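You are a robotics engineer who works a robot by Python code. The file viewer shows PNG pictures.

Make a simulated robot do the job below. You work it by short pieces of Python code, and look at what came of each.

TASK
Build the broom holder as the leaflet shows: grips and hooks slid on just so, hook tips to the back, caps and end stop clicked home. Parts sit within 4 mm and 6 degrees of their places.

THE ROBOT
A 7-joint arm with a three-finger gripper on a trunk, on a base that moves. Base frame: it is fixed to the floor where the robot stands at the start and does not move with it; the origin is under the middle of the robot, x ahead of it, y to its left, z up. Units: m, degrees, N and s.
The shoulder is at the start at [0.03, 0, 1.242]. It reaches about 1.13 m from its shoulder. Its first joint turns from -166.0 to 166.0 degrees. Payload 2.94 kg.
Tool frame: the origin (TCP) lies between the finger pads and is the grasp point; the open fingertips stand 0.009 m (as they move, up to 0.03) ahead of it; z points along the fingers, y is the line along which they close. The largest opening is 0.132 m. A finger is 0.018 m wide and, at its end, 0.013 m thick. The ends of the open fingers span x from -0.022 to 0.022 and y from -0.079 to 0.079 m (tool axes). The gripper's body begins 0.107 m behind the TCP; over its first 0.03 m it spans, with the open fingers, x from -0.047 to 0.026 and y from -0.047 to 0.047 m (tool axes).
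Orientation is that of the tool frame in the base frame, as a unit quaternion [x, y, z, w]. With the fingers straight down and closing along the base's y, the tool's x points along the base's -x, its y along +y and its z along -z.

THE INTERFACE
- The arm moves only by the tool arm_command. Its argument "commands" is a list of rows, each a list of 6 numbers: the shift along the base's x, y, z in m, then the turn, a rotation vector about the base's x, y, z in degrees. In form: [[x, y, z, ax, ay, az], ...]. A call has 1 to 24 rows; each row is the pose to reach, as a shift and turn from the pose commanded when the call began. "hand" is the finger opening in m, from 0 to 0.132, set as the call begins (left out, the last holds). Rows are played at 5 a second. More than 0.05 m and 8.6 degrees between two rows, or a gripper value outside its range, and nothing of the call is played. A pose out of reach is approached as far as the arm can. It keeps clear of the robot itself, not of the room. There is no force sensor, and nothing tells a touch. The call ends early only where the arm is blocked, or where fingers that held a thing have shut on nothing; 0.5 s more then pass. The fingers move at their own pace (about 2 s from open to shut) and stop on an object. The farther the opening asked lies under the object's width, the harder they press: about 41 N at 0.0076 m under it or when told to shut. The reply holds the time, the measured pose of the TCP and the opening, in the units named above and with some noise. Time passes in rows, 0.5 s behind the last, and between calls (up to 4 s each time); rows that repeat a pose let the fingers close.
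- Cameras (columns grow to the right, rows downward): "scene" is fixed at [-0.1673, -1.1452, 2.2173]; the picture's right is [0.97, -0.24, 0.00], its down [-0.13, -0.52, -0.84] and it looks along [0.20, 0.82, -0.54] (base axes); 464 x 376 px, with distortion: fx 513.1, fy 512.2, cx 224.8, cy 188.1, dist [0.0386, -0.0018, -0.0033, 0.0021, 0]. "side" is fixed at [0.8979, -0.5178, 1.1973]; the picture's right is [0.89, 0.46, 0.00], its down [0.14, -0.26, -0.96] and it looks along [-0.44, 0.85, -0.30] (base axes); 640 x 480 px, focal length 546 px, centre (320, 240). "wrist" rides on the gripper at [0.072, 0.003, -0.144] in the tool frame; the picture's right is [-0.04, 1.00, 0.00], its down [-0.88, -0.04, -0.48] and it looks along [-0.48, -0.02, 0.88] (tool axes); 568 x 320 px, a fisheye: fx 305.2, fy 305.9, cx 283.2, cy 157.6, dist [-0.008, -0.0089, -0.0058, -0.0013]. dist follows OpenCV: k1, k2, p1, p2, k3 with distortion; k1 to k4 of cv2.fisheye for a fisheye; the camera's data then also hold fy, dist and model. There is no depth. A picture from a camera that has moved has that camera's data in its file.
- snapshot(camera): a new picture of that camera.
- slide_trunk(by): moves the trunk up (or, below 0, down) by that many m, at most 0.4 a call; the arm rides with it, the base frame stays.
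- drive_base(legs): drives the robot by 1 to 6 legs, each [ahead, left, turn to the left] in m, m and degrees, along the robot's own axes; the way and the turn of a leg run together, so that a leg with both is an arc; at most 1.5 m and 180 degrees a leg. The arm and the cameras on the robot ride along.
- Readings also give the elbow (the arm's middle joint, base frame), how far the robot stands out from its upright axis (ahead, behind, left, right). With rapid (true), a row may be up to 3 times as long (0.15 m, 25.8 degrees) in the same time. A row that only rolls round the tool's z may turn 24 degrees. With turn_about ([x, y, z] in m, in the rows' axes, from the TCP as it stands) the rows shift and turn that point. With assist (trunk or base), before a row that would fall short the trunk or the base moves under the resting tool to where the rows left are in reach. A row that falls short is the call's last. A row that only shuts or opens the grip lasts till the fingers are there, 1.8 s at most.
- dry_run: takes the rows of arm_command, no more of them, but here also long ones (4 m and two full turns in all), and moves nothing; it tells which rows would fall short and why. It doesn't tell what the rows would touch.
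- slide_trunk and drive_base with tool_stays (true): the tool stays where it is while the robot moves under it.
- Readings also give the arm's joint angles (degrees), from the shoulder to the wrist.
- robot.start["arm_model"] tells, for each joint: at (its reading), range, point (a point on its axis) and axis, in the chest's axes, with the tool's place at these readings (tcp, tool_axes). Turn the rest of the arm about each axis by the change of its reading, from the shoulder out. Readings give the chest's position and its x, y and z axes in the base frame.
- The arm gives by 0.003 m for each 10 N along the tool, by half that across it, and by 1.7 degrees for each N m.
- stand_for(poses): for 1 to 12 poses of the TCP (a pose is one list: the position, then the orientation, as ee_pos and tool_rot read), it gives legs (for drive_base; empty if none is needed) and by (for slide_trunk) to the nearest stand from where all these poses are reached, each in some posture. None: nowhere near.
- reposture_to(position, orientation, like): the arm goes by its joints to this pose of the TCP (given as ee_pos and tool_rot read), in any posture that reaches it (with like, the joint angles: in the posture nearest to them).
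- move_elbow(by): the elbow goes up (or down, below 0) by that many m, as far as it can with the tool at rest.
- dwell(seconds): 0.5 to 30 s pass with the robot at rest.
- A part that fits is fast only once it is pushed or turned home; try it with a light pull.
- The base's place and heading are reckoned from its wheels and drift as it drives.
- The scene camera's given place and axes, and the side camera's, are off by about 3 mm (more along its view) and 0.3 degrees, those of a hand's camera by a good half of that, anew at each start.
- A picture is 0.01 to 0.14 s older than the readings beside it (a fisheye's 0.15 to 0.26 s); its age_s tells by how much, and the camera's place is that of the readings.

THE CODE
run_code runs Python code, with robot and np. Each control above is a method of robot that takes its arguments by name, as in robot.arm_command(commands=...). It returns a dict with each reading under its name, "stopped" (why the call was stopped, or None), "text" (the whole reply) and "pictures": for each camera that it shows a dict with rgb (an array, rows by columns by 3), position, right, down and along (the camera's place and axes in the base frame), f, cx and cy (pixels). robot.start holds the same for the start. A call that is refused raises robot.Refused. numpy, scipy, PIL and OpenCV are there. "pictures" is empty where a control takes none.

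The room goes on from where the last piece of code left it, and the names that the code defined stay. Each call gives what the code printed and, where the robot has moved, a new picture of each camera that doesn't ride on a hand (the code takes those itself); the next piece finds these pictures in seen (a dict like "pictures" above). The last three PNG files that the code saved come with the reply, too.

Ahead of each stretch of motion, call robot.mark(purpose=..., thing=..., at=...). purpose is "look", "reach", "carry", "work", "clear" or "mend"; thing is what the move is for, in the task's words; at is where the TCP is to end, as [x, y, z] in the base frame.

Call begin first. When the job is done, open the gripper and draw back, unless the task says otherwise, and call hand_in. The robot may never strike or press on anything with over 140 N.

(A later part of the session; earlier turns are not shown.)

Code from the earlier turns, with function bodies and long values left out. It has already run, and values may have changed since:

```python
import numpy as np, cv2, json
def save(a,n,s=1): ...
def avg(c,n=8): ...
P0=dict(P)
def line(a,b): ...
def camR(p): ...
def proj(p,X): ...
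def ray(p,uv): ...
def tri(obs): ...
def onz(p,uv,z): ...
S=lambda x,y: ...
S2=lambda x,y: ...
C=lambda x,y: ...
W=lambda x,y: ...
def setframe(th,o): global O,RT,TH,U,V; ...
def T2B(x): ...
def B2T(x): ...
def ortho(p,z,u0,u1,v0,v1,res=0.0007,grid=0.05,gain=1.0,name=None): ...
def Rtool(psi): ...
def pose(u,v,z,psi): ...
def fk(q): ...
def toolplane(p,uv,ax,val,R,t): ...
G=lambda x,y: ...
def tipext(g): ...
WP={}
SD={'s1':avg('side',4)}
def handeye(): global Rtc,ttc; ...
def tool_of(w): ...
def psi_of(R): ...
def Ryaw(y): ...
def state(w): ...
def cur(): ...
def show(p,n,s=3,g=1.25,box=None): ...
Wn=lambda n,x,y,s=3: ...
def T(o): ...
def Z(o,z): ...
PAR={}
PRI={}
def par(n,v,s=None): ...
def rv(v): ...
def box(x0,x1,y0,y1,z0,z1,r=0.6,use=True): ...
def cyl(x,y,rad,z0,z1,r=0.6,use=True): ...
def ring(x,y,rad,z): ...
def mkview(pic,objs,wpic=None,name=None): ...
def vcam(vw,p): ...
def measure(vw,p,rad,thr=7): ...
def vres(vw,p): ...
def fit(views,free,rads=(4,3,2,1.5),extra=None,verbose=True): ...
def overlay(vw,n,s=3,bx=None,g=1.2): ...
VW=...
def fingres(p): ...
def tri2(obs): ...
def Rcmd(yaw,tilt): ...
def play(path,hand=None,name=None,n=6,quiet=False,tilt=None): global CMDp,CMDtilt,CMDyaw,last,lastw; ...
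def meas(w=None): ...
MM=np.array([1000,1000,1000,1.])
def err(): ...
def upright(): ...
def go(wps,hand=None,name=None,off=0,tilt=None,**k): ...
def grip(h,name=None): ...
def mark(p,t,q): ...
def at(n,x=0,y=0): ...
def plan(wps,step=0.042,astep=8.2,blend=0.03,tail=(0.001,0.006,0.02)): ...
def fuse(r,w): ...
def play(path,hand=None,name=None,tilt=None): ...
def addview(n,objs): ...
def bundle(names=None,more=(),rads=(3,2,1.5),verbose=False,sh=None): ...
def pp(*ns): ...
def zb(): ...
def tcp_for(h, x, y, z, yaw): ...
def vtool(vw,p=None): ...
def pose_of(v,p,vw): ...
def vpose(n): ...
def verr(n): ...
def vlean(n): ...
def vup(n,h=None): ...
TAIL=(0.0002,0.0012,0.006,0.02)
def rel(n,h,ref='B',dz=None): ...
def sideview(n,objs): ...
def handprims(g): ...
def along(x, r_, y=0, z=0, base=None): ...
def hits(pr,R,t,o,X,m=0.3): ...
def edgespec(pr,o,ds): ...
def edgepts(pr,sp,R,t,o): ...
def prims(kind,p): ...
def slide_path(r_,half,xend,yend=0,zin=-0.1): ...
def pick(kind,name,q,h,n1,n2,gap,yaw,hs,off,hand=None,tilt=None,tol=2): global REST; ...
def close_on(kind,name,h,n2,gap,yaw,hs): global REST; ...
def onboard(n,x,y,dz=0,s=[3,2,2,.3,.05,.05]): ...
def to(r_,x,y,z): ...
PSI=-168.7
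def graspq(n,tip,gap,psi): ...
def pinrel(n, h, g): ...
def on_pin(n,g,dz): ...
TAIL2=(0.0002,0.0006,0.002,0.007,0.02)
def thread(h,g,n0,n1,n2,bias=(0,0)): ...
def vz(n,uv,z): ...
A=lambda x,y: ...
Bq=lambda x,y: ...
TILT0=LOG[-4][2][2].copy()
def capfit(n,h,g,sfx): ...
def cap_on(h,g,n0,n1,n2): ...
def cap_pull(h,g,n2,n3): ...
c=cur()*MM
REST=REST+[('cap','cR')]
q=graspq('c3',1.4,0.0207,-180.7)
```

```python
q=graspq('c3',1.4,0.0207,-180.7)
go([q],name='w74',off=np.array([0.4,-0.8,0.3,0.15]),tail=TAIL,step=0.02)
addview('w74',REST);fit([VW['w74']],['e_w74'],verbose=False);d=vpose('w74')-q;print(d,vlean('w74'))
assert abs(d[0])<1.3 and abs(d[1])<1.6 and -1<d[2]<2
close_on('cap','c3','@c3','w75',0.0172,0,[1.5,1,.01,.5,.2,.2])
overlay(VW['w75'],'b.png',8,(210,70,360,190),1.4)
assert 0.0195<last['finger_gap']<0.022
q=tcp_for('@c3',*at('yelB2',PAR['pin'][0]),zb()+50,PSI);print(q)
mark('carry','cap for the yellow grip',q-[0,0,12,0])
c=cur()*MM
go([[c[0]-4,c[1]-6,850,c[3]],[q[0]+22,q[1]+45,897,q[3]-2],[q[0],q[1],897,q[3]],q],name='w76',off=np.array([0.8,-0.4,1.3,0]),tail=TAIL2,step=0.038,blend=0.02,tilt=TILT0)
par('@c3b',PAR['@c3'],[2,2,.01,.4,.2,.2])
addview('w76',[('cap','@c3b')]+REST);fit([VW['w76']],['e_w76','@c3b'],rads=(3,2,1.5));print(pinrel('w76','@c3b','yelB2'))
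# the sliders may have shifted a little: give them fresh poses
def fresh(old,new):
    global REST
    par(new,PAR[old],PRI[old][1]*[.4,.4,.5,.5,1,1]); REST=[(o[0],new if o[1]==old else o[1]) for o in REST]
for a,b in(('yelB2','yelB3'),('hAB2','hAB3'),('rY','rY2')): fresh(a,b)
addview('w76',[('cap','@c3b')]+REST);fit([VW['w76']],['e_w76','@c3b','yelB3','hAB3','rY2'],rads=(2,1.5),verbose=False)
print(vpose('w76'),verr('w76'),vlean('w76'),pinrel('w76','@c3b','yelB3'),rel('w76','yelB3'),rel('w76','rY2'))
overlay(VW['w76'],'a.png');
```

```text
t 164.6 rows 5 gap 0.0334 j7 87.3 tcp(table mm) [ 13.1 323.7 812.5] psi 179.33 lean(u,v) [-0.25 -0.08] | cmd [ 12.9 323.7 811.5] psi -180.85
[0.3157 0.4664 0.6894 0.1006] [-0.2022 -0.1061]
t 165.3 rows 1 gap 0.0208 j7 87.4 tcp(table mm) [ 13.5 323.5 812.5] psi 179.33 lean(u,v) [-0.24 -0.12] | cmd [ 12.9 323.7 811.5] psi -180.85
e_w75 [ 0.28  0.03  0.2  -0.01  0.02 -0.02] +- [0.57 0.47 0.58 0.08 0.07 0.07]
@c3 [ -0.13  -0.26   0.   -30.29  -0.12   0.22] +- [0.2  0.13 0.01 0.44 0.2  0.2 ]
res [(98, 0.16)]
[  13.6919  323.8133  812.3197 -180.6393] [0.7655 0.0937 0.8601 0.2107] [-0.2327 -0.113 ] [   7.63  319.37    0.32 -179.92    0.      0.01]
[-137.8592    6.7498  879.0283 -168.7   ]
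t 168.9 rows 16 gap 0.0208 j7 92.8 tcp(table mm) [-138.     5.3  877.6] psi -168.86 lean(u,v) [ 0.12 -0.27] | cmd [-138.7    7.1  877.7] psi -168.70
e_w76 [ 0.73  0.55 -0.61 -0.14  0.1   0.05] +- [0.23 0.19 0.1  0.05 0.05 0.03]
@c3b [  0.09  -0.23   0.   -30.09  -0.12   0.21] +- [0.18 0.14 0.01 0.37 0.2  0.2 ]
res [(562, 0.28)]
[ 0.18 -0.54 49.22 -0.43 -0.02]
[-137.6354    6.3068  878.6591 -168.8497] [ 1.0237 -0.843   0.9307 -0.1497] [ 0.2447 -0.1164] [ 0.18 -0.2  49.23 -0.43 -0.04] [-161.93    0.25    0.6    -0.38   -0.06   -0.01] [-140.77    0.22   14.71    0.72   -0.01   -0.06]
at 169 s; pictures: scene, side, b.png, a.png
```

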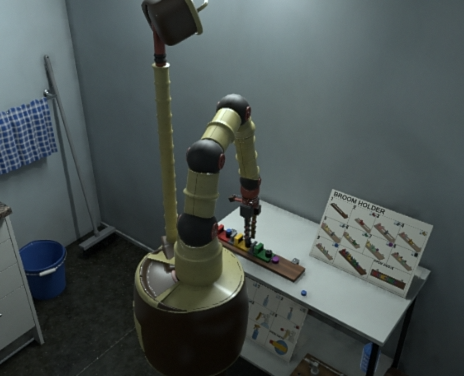

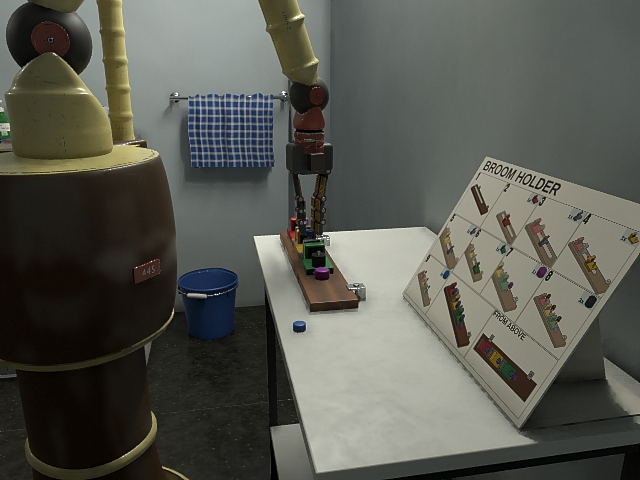

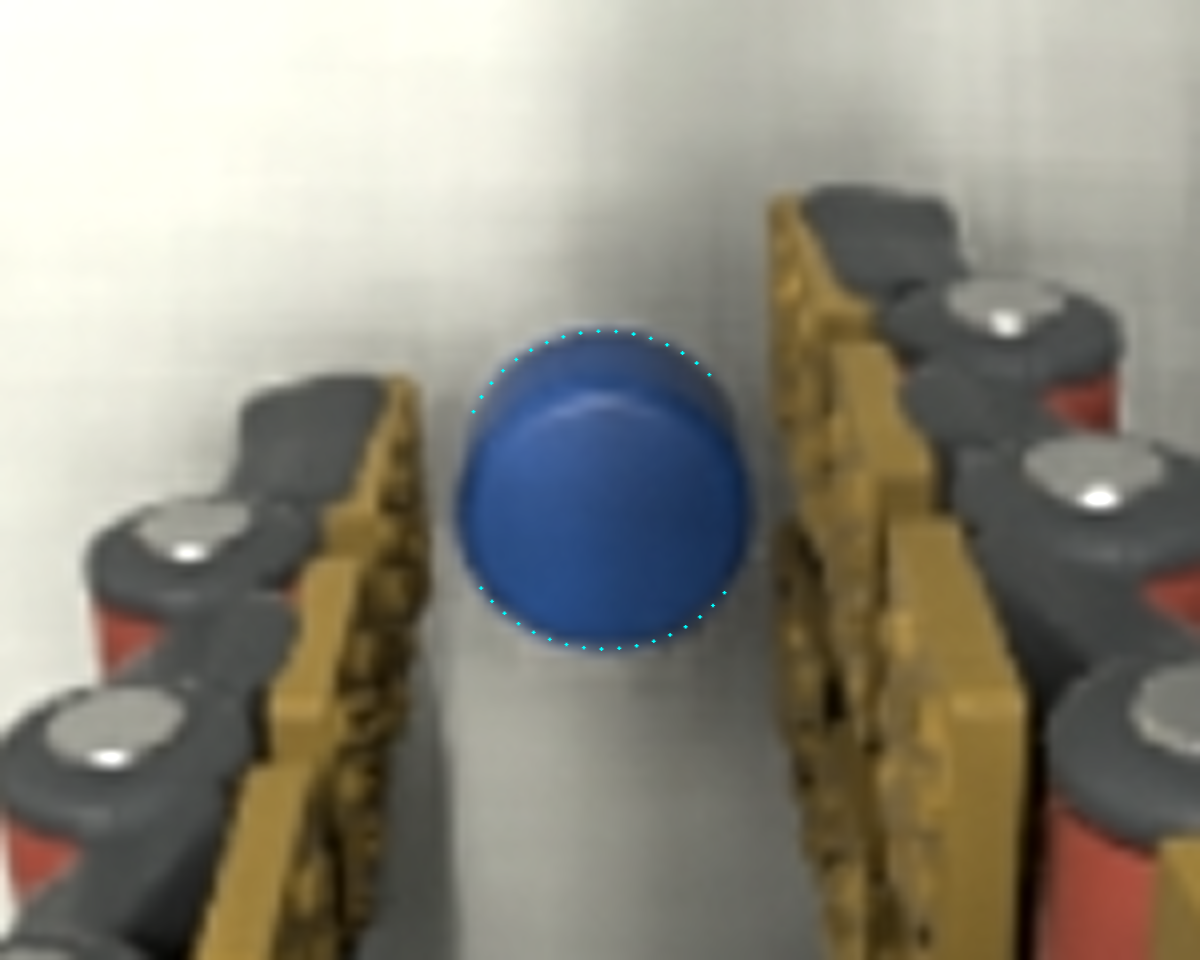

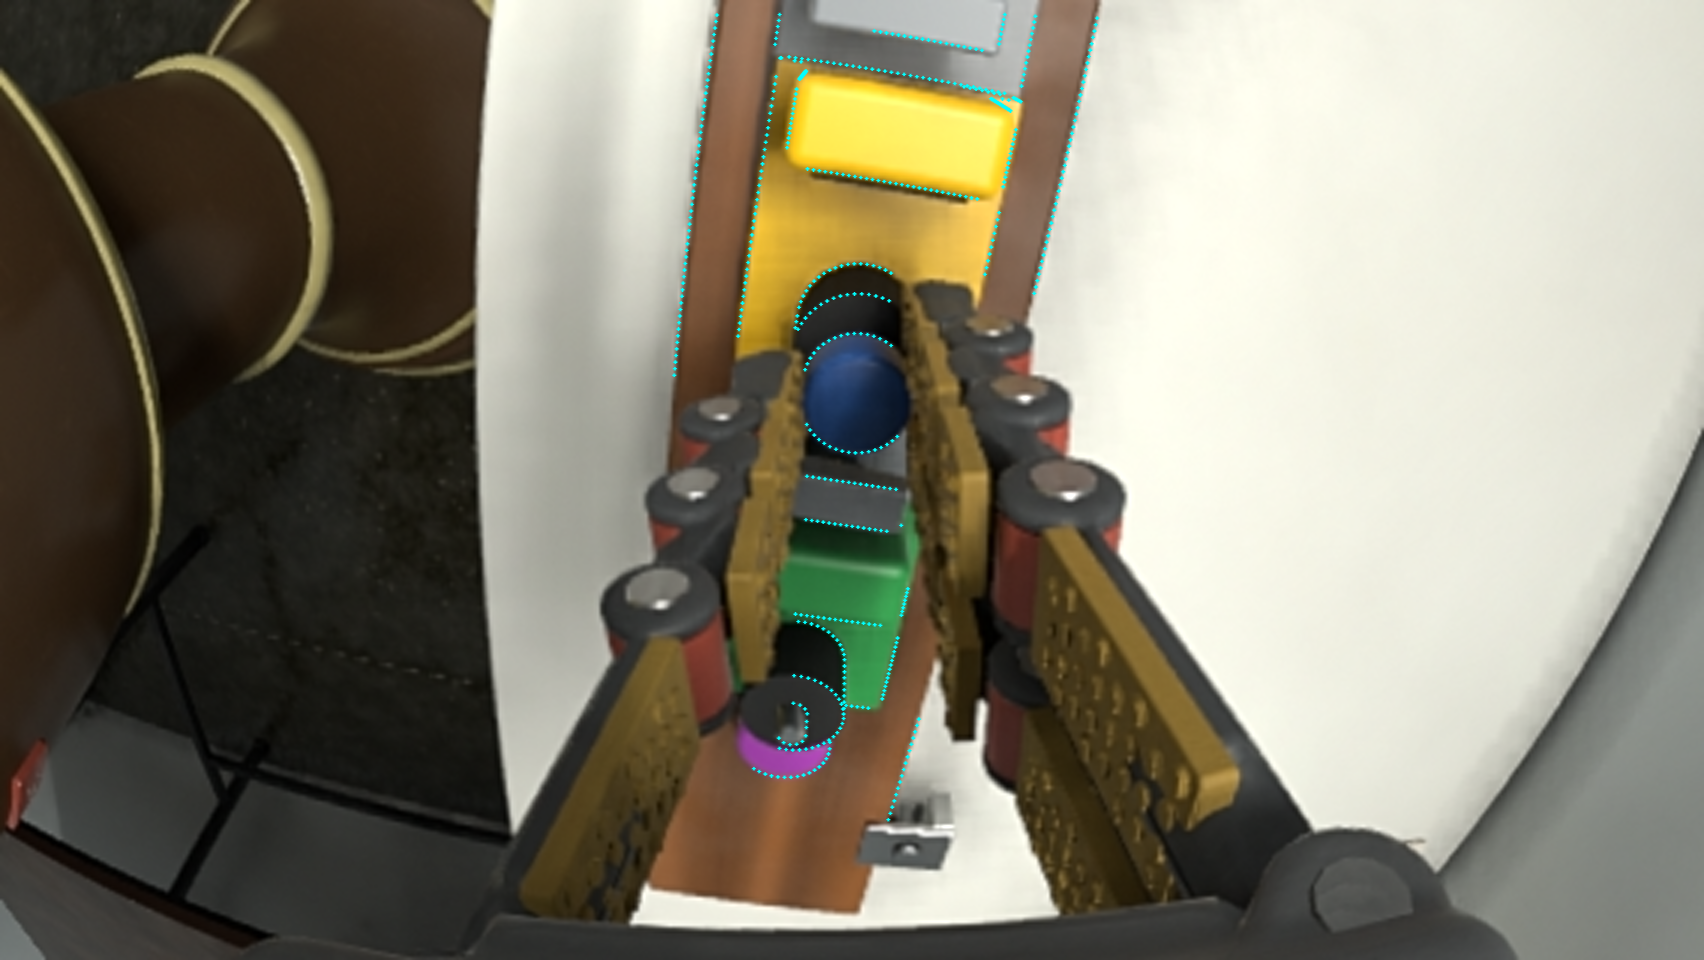

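```python
cap_on('@c3b','yelB3','w76','w77','w78')
overlay(VW['w78'],'b.png')
assert pinrel('w78','@c3bd','yelB3')[2]<39.8
cap_pull('@c3b','yelB3','w78','w79')
overlay(VW['w79'],'a.png');
```

```text
t 170.5 rows 6 gap 0.0208 j7 92.7 tcp(table mm) [-137.1    7.   871.5] psi -168.88 lean(u,v) [ 0.09 -0.24] | cmd [-138.8    7.4  869.9] psi -168.70
  err [ 0.5324 -0.5397  0.9689 -0.1354] cap [-0.81  0.22 42.32 -0.31  0.  ] rigid [-0.55  0.26 41.47] inhand [  0.3556  -0.25   -29.2377]
t 172.5 rows 7 gap 0.0208 j7 92.9 tcp(table mm) [-137.4    6.8  868.9] psi -168.94 lean(u,v) [ 0.22 -0.39] | cmd [-138.6    7.2  859.1] psi -168.70
  err [ 0.1645 -0.5535  8.8545 -0.2153] cap [-0.77 -0.02 39.39 -0.36  0.09] rigid [-0.62  0.06 38.55] inhand [  0.26    -0.1746 -29.2497]
t 173.6 rows 5 gap 0.0208 j7 92.5 tcp(table mm) [-137.6    6.   868.8] psi -168.93 lean(u,v) [ 0.07 -0.4 ] | cmd [-138.6    7.2  870. ] psi -168.70
  err [ 0.1184 -0.6784 -1.307  -0.2154] cap [-0.86 -0.25 40.17 -0.35  0.24] rigid [-0.67 -0.14 39.25] inhand [  0.3075  -0.1581 -29.1629]
rose by 0.6929989328682495
at 174 s; pictures: scene, side, b.png, a.png
```

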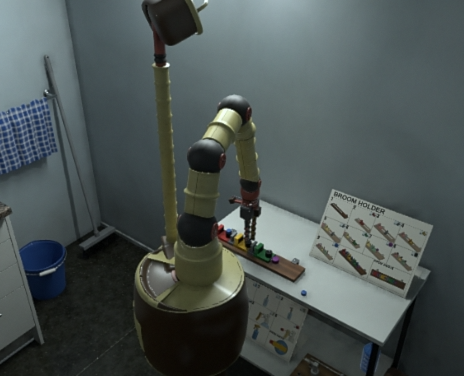

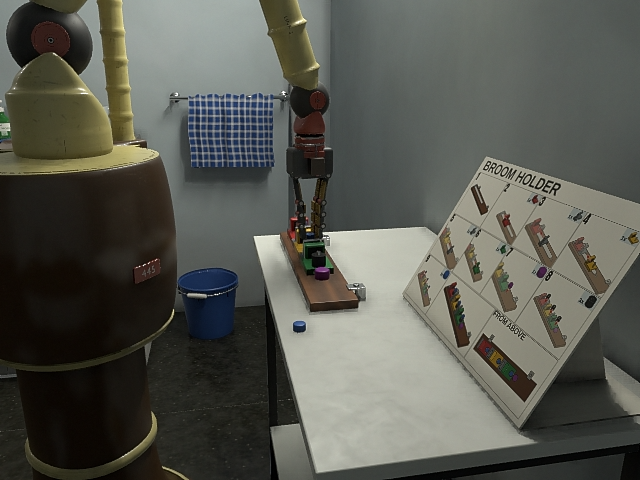

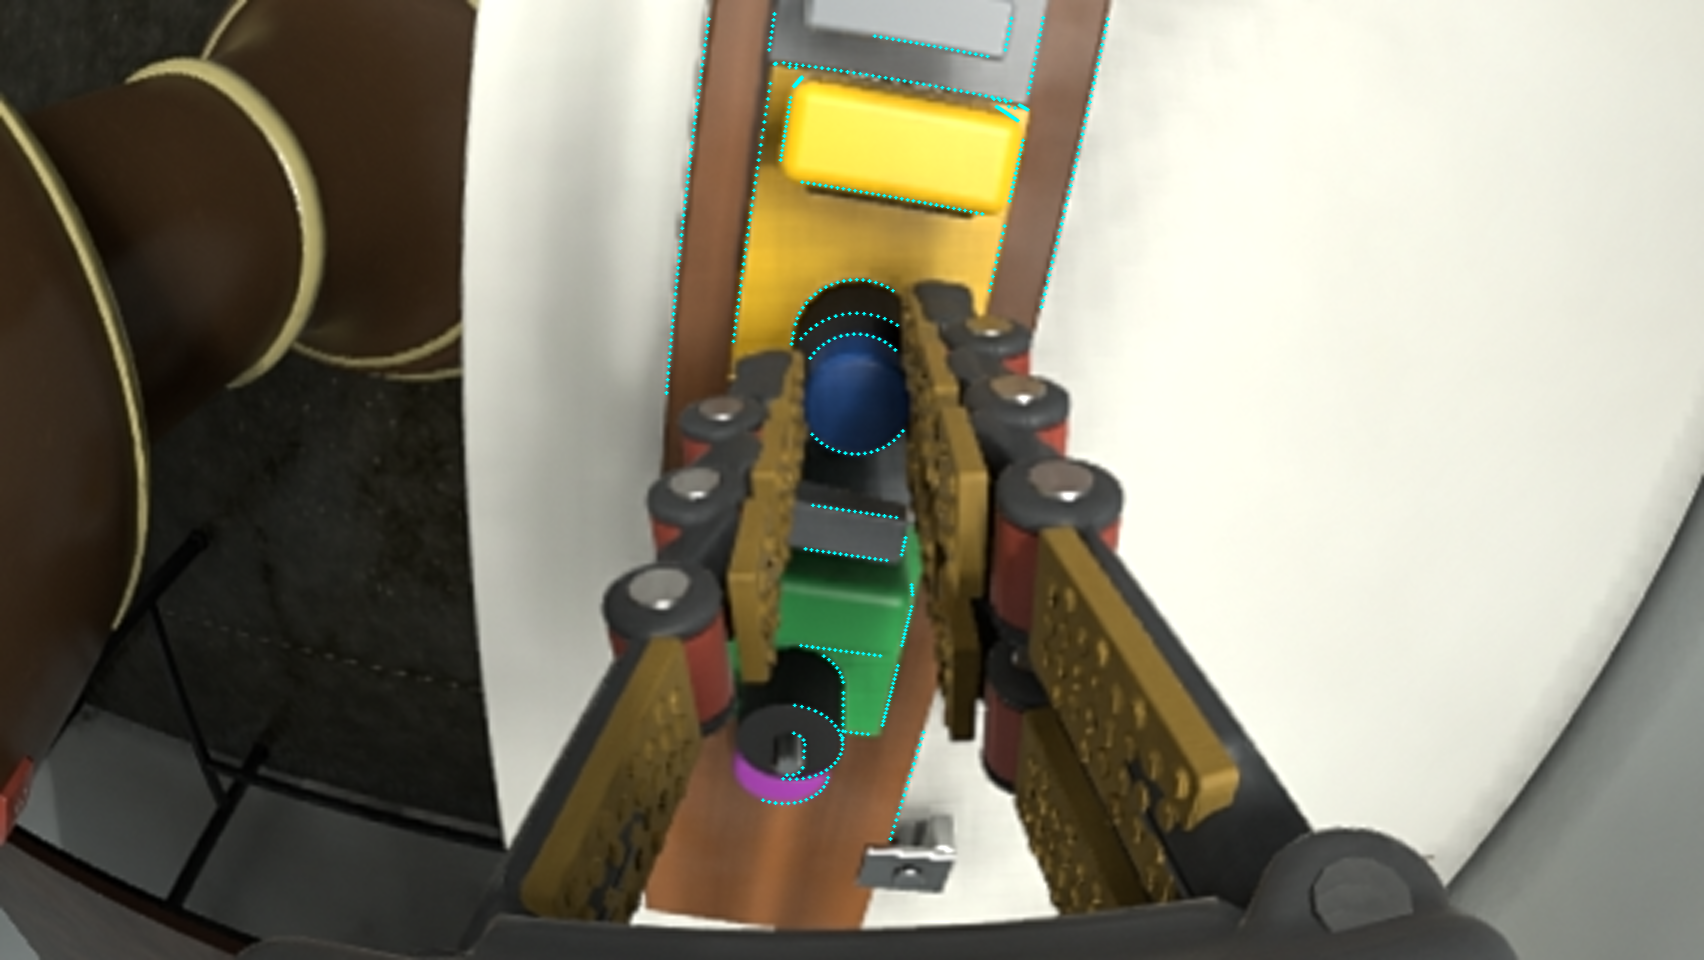

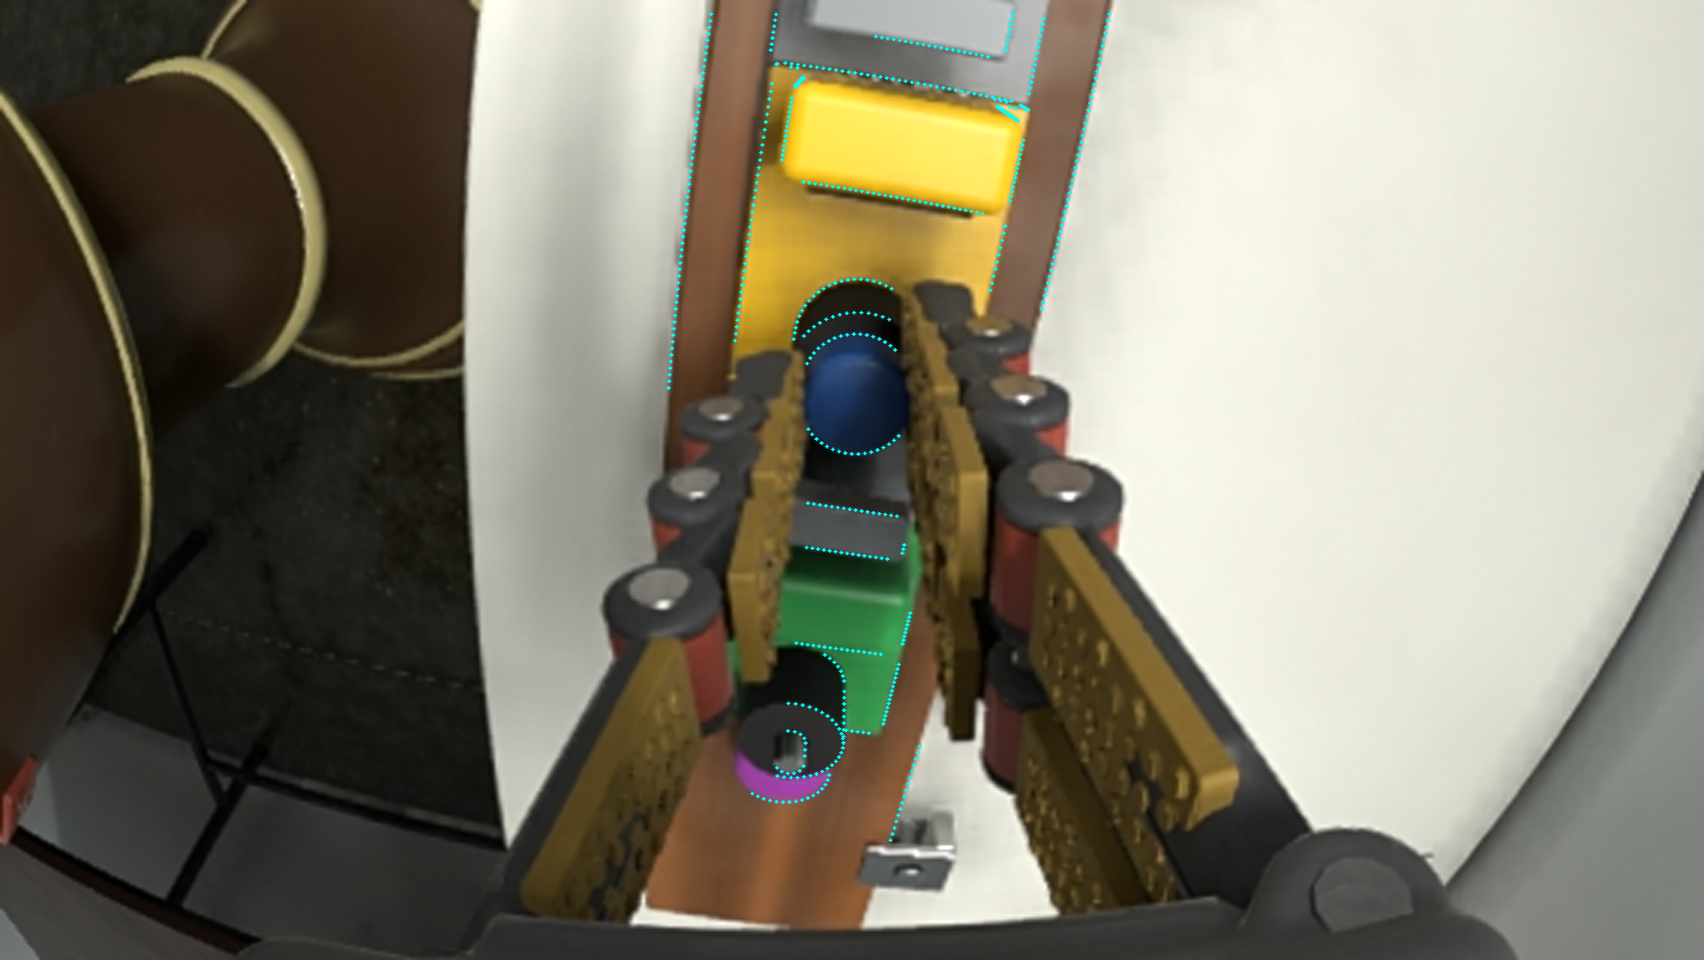

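```python
c=cur()*MM
mark('clear','cap on the yellow grip',c+[0,0,30,0])
grip(0.034)
on_pin('cY','yelB3',38.2); REST=REST+[('cap','cY')]
q=graspq('c1',1.4,0.0207,PSI);print(q)
mark('reach','cap for the green grip',q)
go([c+[.5,-.5,36,0],[q[0]-14,q[1]+2,880,q[3]],[q[0],q[1],842,q[3]]],name='w80',off=np.array([0.9,-0.9,1.1,0]),tail=TAIL,step=0.042,blend=0.016)
addview('w80',REST);fit([VW['w80']],['e_w80'],rads=(5,3,2),verbose=False);print(vpose('w80'),verr('w80'),vlean('w80'))
overlay(VW['w80'],'b.png')
go([q],name='w81',off=(verr('w80')+[0.9,-0.9,1.1,0])/2,tail=TAIL,step=0.02)
addview('w81',REST);fit([VW['w81']],['e_w81'],verbose=False);d=vpose('w81')-q;print(d,vlean('w81'))
assert abs(d[0])<1.3 and abs(d[1])<1.6 and -1<d[2]<2
close_on('cap','c1','@c1','w82',0.0172,0,[1.5,1,.01,.5,.2,.2])
assert 0.0195<last['finger_gap']<0.022
q=tcp_for('@c1',*at('grB',PAR['pin'][0]),zb()+50,PSI);print(q)
mark('carry','cap for the green grip',q-[0,0,12,0])
c=cur()*MM
go([[c[0]-4,c[1],858,c[3]],[q[0]+8,q[1]-2,897,q[3]],q],name='w83',off=np.array([0.9,-0.3,1.2,0]),tail=TAIL2,step=0.036,blend=0.02)
par('@c1b',PAR['@c1'],[2,2,.01,.4,.2,.2])
for a,b in(('grB','grB2'),('hBB3','hBB4'),('rG','rG2')): fresh(a,b)
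addview('w83',[('cap','@c1b')]+REST);fit([VW['w83']],['e_w83','@c1b'],rads=(3,2,1.5));fit([VW['w83']],['e_w83','@c1b','grB2','hBB4','rG2'],rads=(2,1.5),verbose=False)
print(vpose('w83'),verr('w83'),vlean('w83'),pinrel('w83','@c1b','grB2'),rel('w83','grB2'),rel('w83','rG2'))
overlay(VW['w83'],'a.png');
```

```text
t 174.4 rows 1 gap 0.0337 j7 93.4 tcp(table mm) [-137.8    6.6  871.7] psi -168.94 lean(u,v) [0.25 0.15] | cmd [-138.6    7.2  870. ] psi -168.70
[ 181.7987  -72.1231  811.7596 -168.7   ]
t 177.4 rows 13 gap 0.0337 j7 50.3 tcp(table mm) [182.2 -71.1 843.2] psi -168.92 lean(u,v) [ 0.08 -0.06] | cmd [180.9 -71.2 840.9] psi -168.70
[ 182.8018  -71.6187  842.0545 -169.1144] [ 1.9032 -0.3956  1.1545 -0.4144] [ 0.0228 -0.0383]
t 178.7 rows 5 gap 0.0337 j7 50.2 tcp(table mm) [181.6 -71.5 812.2] psi -168.39 lean(u,v) [ 0.08 -0.15] | cmd [180.4 -71.5 810.6] psi -168.49
[0.3034 0.1554 0.7112 0.1277] [ 0.0328 -0.0687]
t 179.4 rows 1 gap 0.0209 j7 50.4 tcp(table mm) [181.3 -71.6 812.6] psi -168.39 lean(u,v) [ 0.11 -0.23] | cmd [180.4 -71.5 810.6] psi -168.49
e_w82 [-0.67  0.25  0.17 -0.02 -0.06  0.03] +- [0.32 0.29 0.36 0.09 0.09 0.08]
@c1 [ -1.13  -0.28   0.   -30.77  -0.29  -0.08] +- [0.21 0.19 0.01 0.48 0.2  0.2 ]
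res [(110, 0.11)]
[ 181.7789  -72.3415  812.565  -168.4386] [ 1.3817 -0.8662  1.9327  0.0542] [ 0.1322 -0.2672] [ 181.76  -74.47    0.1  -167.72   -0.      0.  ]
[ -32.9995    4.7737  879.504  -168.7   ]
t 182.1 rows 13 gap 0.0209 j7 79.4 tcp(table mm) [-32.2   3.6 879.7] psi -168.43 lean(u,v) [ 0.11 -0.24] | cmd [-33.9   5.1 878.3] psi -168.70
e_w83 [ 0.63 -1.25 -0.46 -0.13 -0.06 -0.02] +- [0.25 0.22 0.13 0.05 0.06 0.05]
@c1b [ -1.01  -0.2    0.   -30.63  -0.29  -0.09] +- [0.18 0.14 0.01 0.37 0.2  0.2 ]
res [(437, 0.23)]
[ -32.8332    3.8376  879.6139 -168.4099] [ 1.0663 -1.2361  1.3099  0.2901] [ 0.1923 -0.2518] [-0.3  -1.06 49.73 -0.05 -0.01] [-55.65  -0.02   0.56   0.07   0.04   0.09] [-34.21  -0.02  14.82   0.72  -0.01  -0.01]
at 182 s; pictures: scene, side, b.png, a.png
```

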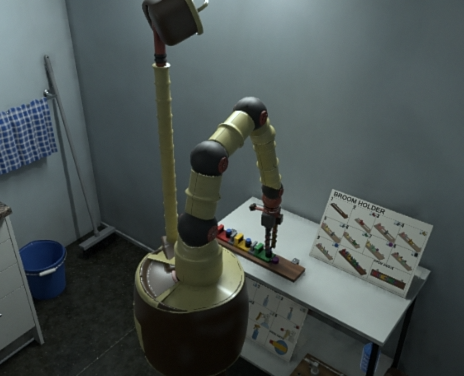

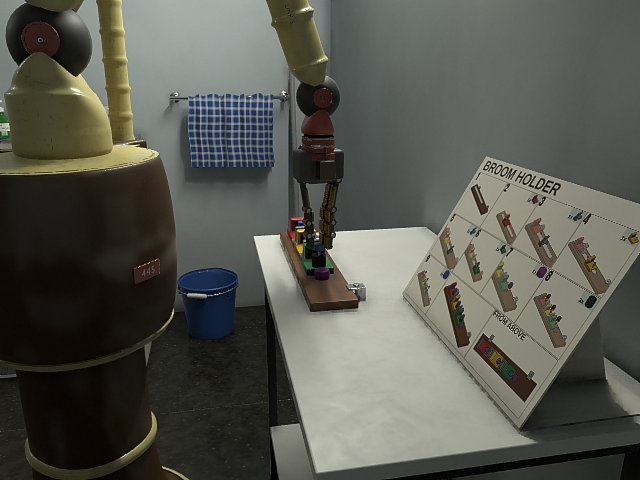

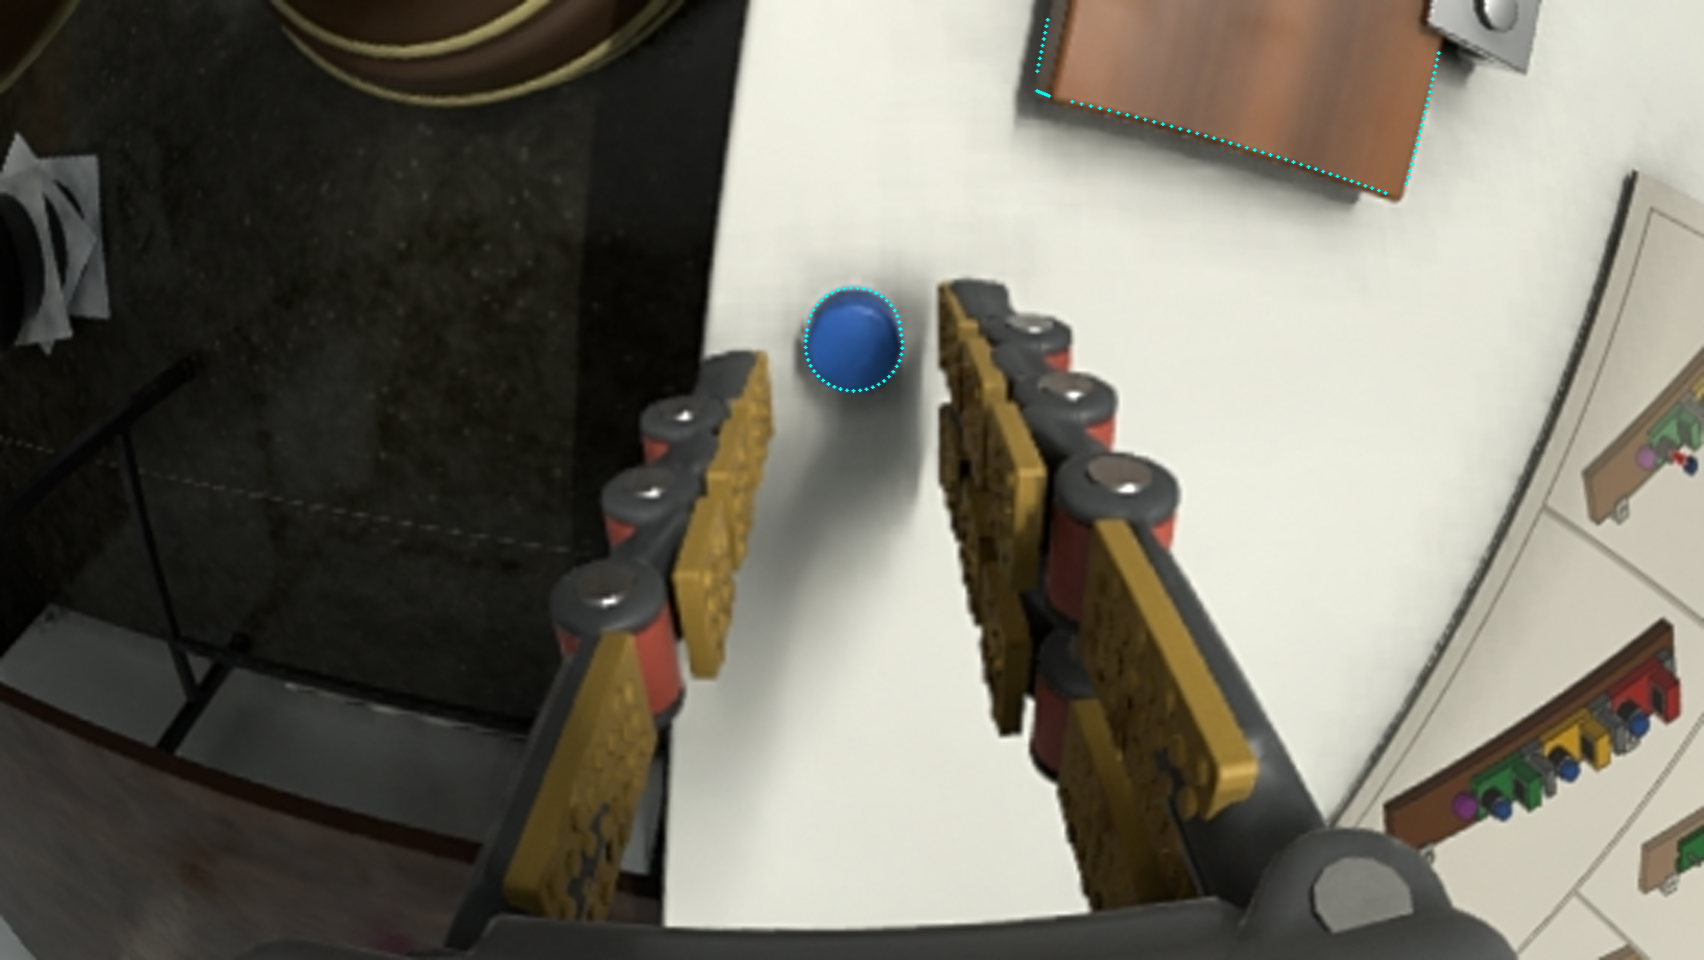

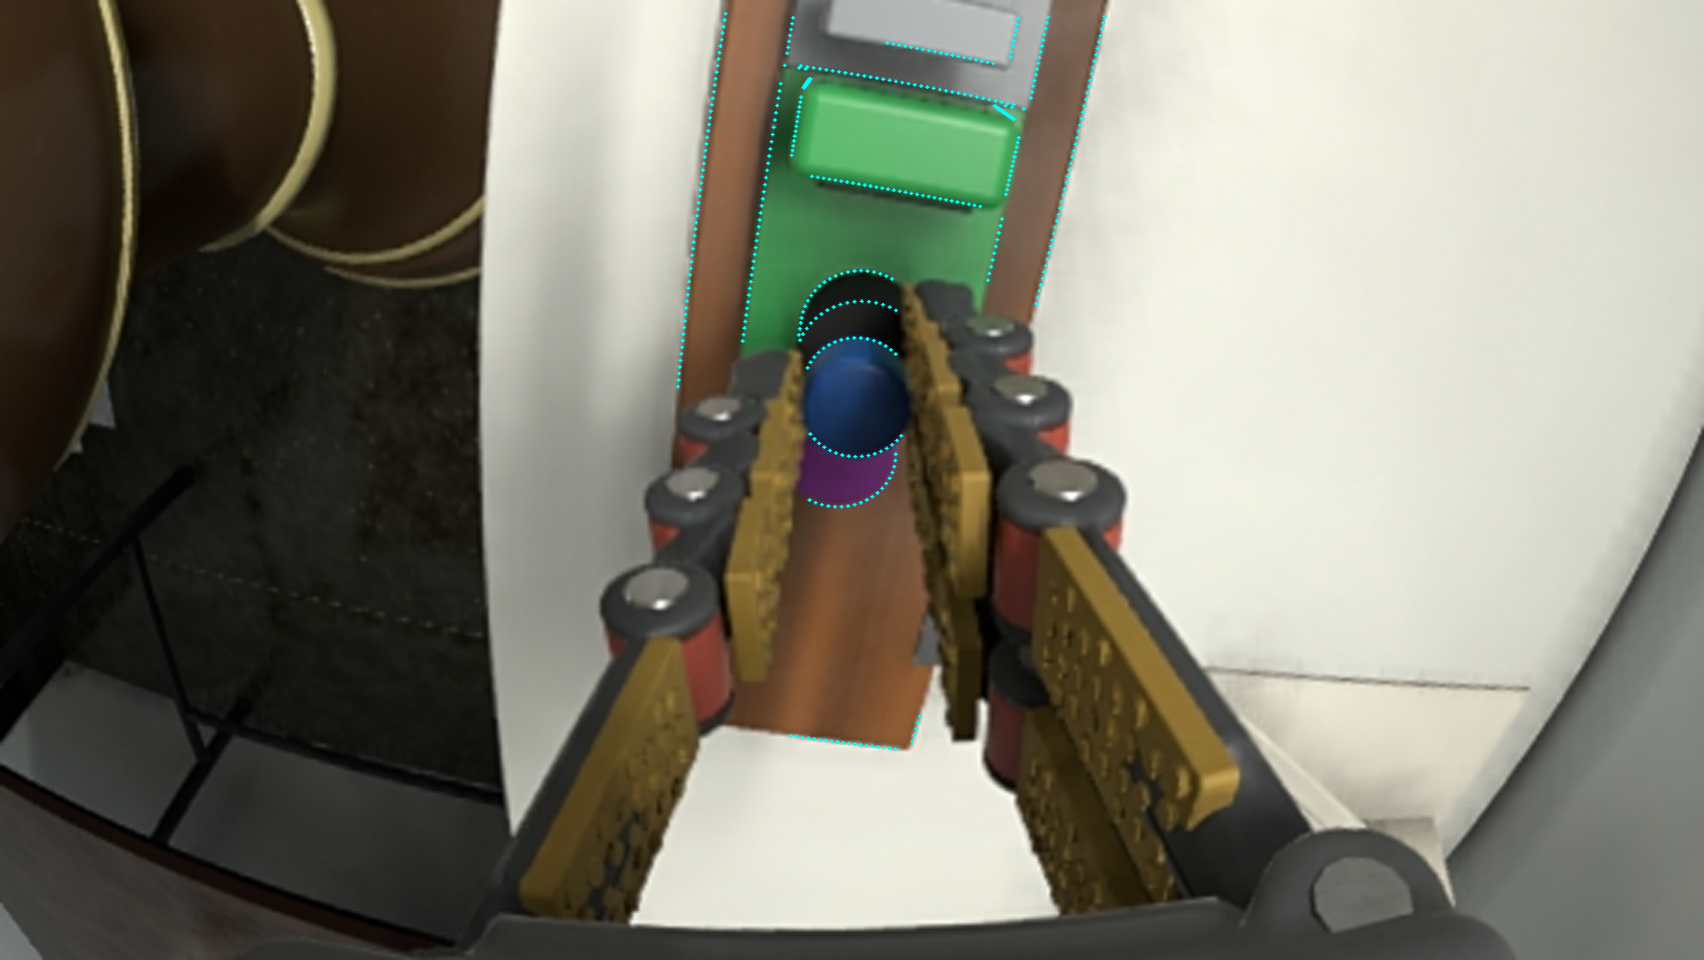

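```python
h,g='@c1b','grB2'
r_=pinrel('w83',h,g)
play([to(r_,0.1,-0.3,z) for z in(48,46.4,45,43.4,42.2,41.8)],name='w84')
r_=capfit('w84',h,g,'c'); assert r_[2]<44.6
r_=pinrel('w84',h,g); r_[2]-=verr('w84')[2]-1.3
mark('work','cap on the green grip',to(r_,0,0,39.5)*MM)
play([to(r_,r_[0]*.5,r_[1]*.5,z) for z in(41,39.5,37,34.5,32.3,31.2,31)],hand=0.0137,name='w85')
r_=capfit('w85',h,g,'d'); assert r_[2]<39.9
cap_pull(h,g,'w85','w86')
overlay(VW['w86'],'a.png');
```

```text
t 183.6 rows 6 gap 0.0209 j7 79.4 tcp(table mm) [-32.7   5.1 872. ] psi -168.35 lean(u,v) [ 0.06 -0.22] | cmd [-33.5   5.8 870.4] psi -168.70
  err [ 0.1495 -0.7772  0.9114  0.3552] cap [-0.86  0.17 41.38  0.01  0.03] rigid [-0.85  0.13 41.4 ] inhand [ -1.0136  -0.2493 -30.6518]
t 185.6 rows 7 gap 0.0209 j7 80.5 tcp(table mm) [-32.5   4.6 868.5] psi -168.92 lean(u,v) [ 0.22 -0.42] | cmd [-33.1   5.8 859.6] psi -168.70
  err [ 0.3163 -0.6771  8.6205 -0.223 ] cap [-0.16  0.07 38.52 -0.25  0.1 ] rigid [-0.12  0.12 38.32] inhand [ -0.962   -0.1651 -30.4339]
t 186.8 rows 5 gap 0.0209 j7 80.0 tcp(table mm) [-32.5   4.9 869.4] psi -168.90 lean(u,v) [ 0.11 -0.38] | cmd [-33.1   5.8 870.2] psi -168.70
  err [ 0.7529 -0.6807 -1.3629 -0.2267] cap [ 0.2   0.25 39.17 -0.12  0.01] rigid [ 0.25  0.17 38.96] inhand [ -0.9789  -0.2998 -30.4189]
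rose by 0.6370921464101684
at 187 s; pictures: scene, side, a.png
```

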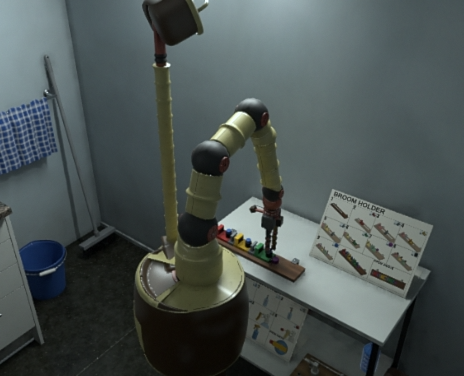

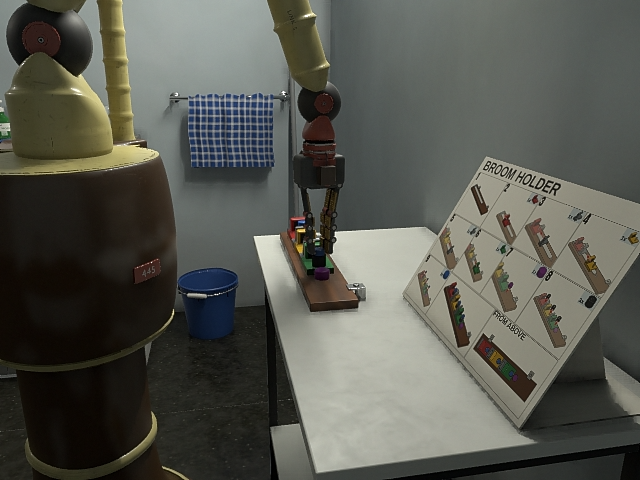

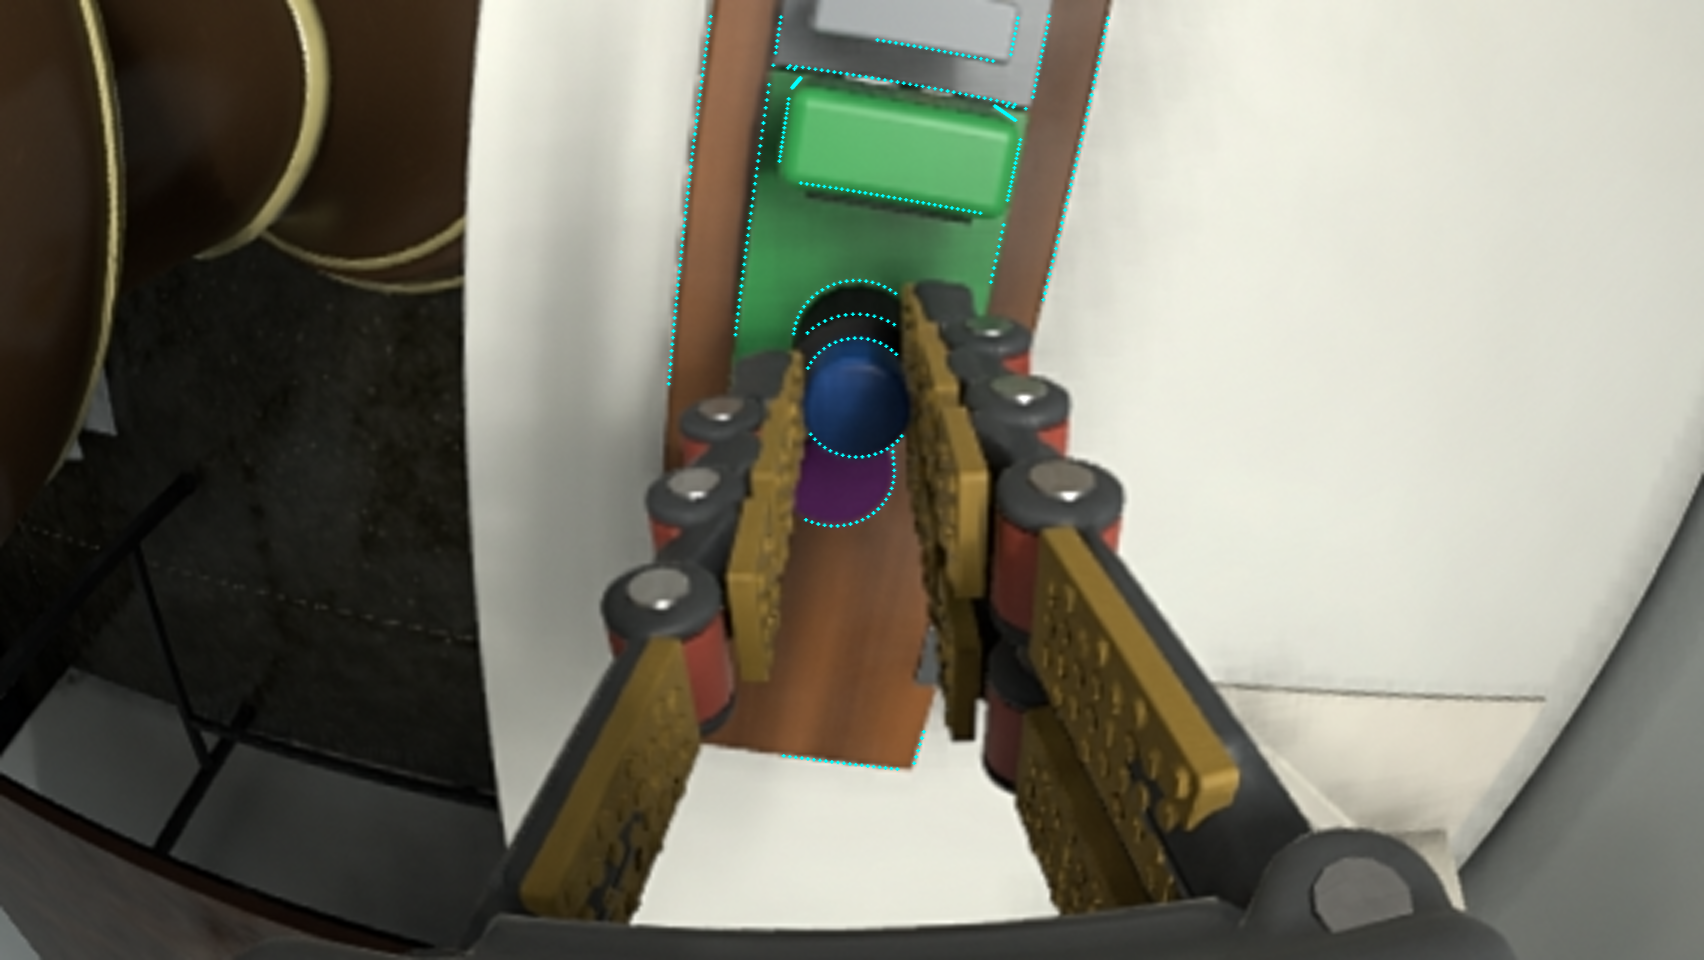

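```python
c=cur()*MM
q=[-110,25,985,-105]
mark('clear','finished broom holder',q)
grip(0.045)
on_pin('cG','grB2',38.2); REST=REST+[('cap','cG')]
go([c+[0,0,45,0],q],hand=0.11,name='w87',tail=TAIL,blend=0.02)
names=[o[1] for o in REST if o[0] not in('board','leaf')]
for a in names: fresh(a,a+'F')
addview('w87',REST);fit([VW['w87']],['e_w87'],rads=(4,3,2),verbose=False)
vs=sideview('w87',REST)
fit([VW['w87'],vs],['e_w87']+[a+'F' for a in names],rads=(2,1.5),verbose=False)
for a in names: print(a,rel('w87',a+'F'))
show(WP['w87'],'a.png');show(SD['w87'],'b.png',10,1.3,box=(265,200,385,320))
d=np.abs(SD['w87']['rgb']-P0['side']['rgb']).mean(-1); print('leaflet change',d[200:380,480:600].mean())
ortho(WP['w87'],0.813,-0.35,0.14,-0.07,0.1,res=0.0003,grid=0,name='c.png',gain=1.3)
```

```text
t 188.0 rows 1 gap 0.0449 j7 79.2 tcp(table mm) [-32.6   5.3 871. ] psi -168.97 lean(u,v) [-0.12  0.03] | cmd [-33.1   5.8 870.2] psi -168.70
t 190.7 rows 13 gap 0.1103 j7 24.7 tcp(table mm) [-108.5   24.   986.2] psi -104.96 lean(u,v) [ 0.   -0.22] | cmd [-110.   25.  985.] psi -105.00
redB2 [-267.28    0.13    0.78    0.3    -0.02   -0.11]
hAB3 [-215.37   -0.74    0.76    0.21   -0.01   -0.  ]
yelB3 [-162.22    0.53    0.61    0.24   -0.06   -0.  ]
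hBB4 [-109.36    0.26    0.41    0.5     0.09   -0.02]
grB2 [-55.02   0.44   0.6    0.29   0.06   0.07]
puB [ 0.11  0.09  0.58  0.01 -0.   -0.  ]
rG2 [-34.12   0.06  14.95   0.72  -0.02  -0.  ]
rY2 [-140.7     0.39   14.75    0.72   -0.03   -0.04]
rR [-246.82    1.07   14.87    0.72    0.01   -0.04]
cR [-246.22    0.59   39.      0.72   -0.     -0.  ]
cY [-139.96    0.06   38.91    0.72    0.01    0.  ]
cG [-33.31   0.26  39.11   0.72  -0.     0.01]
leaflet change 1.191797
at 191 s; pictures: scene, side, a.png, b.png, c.png
```

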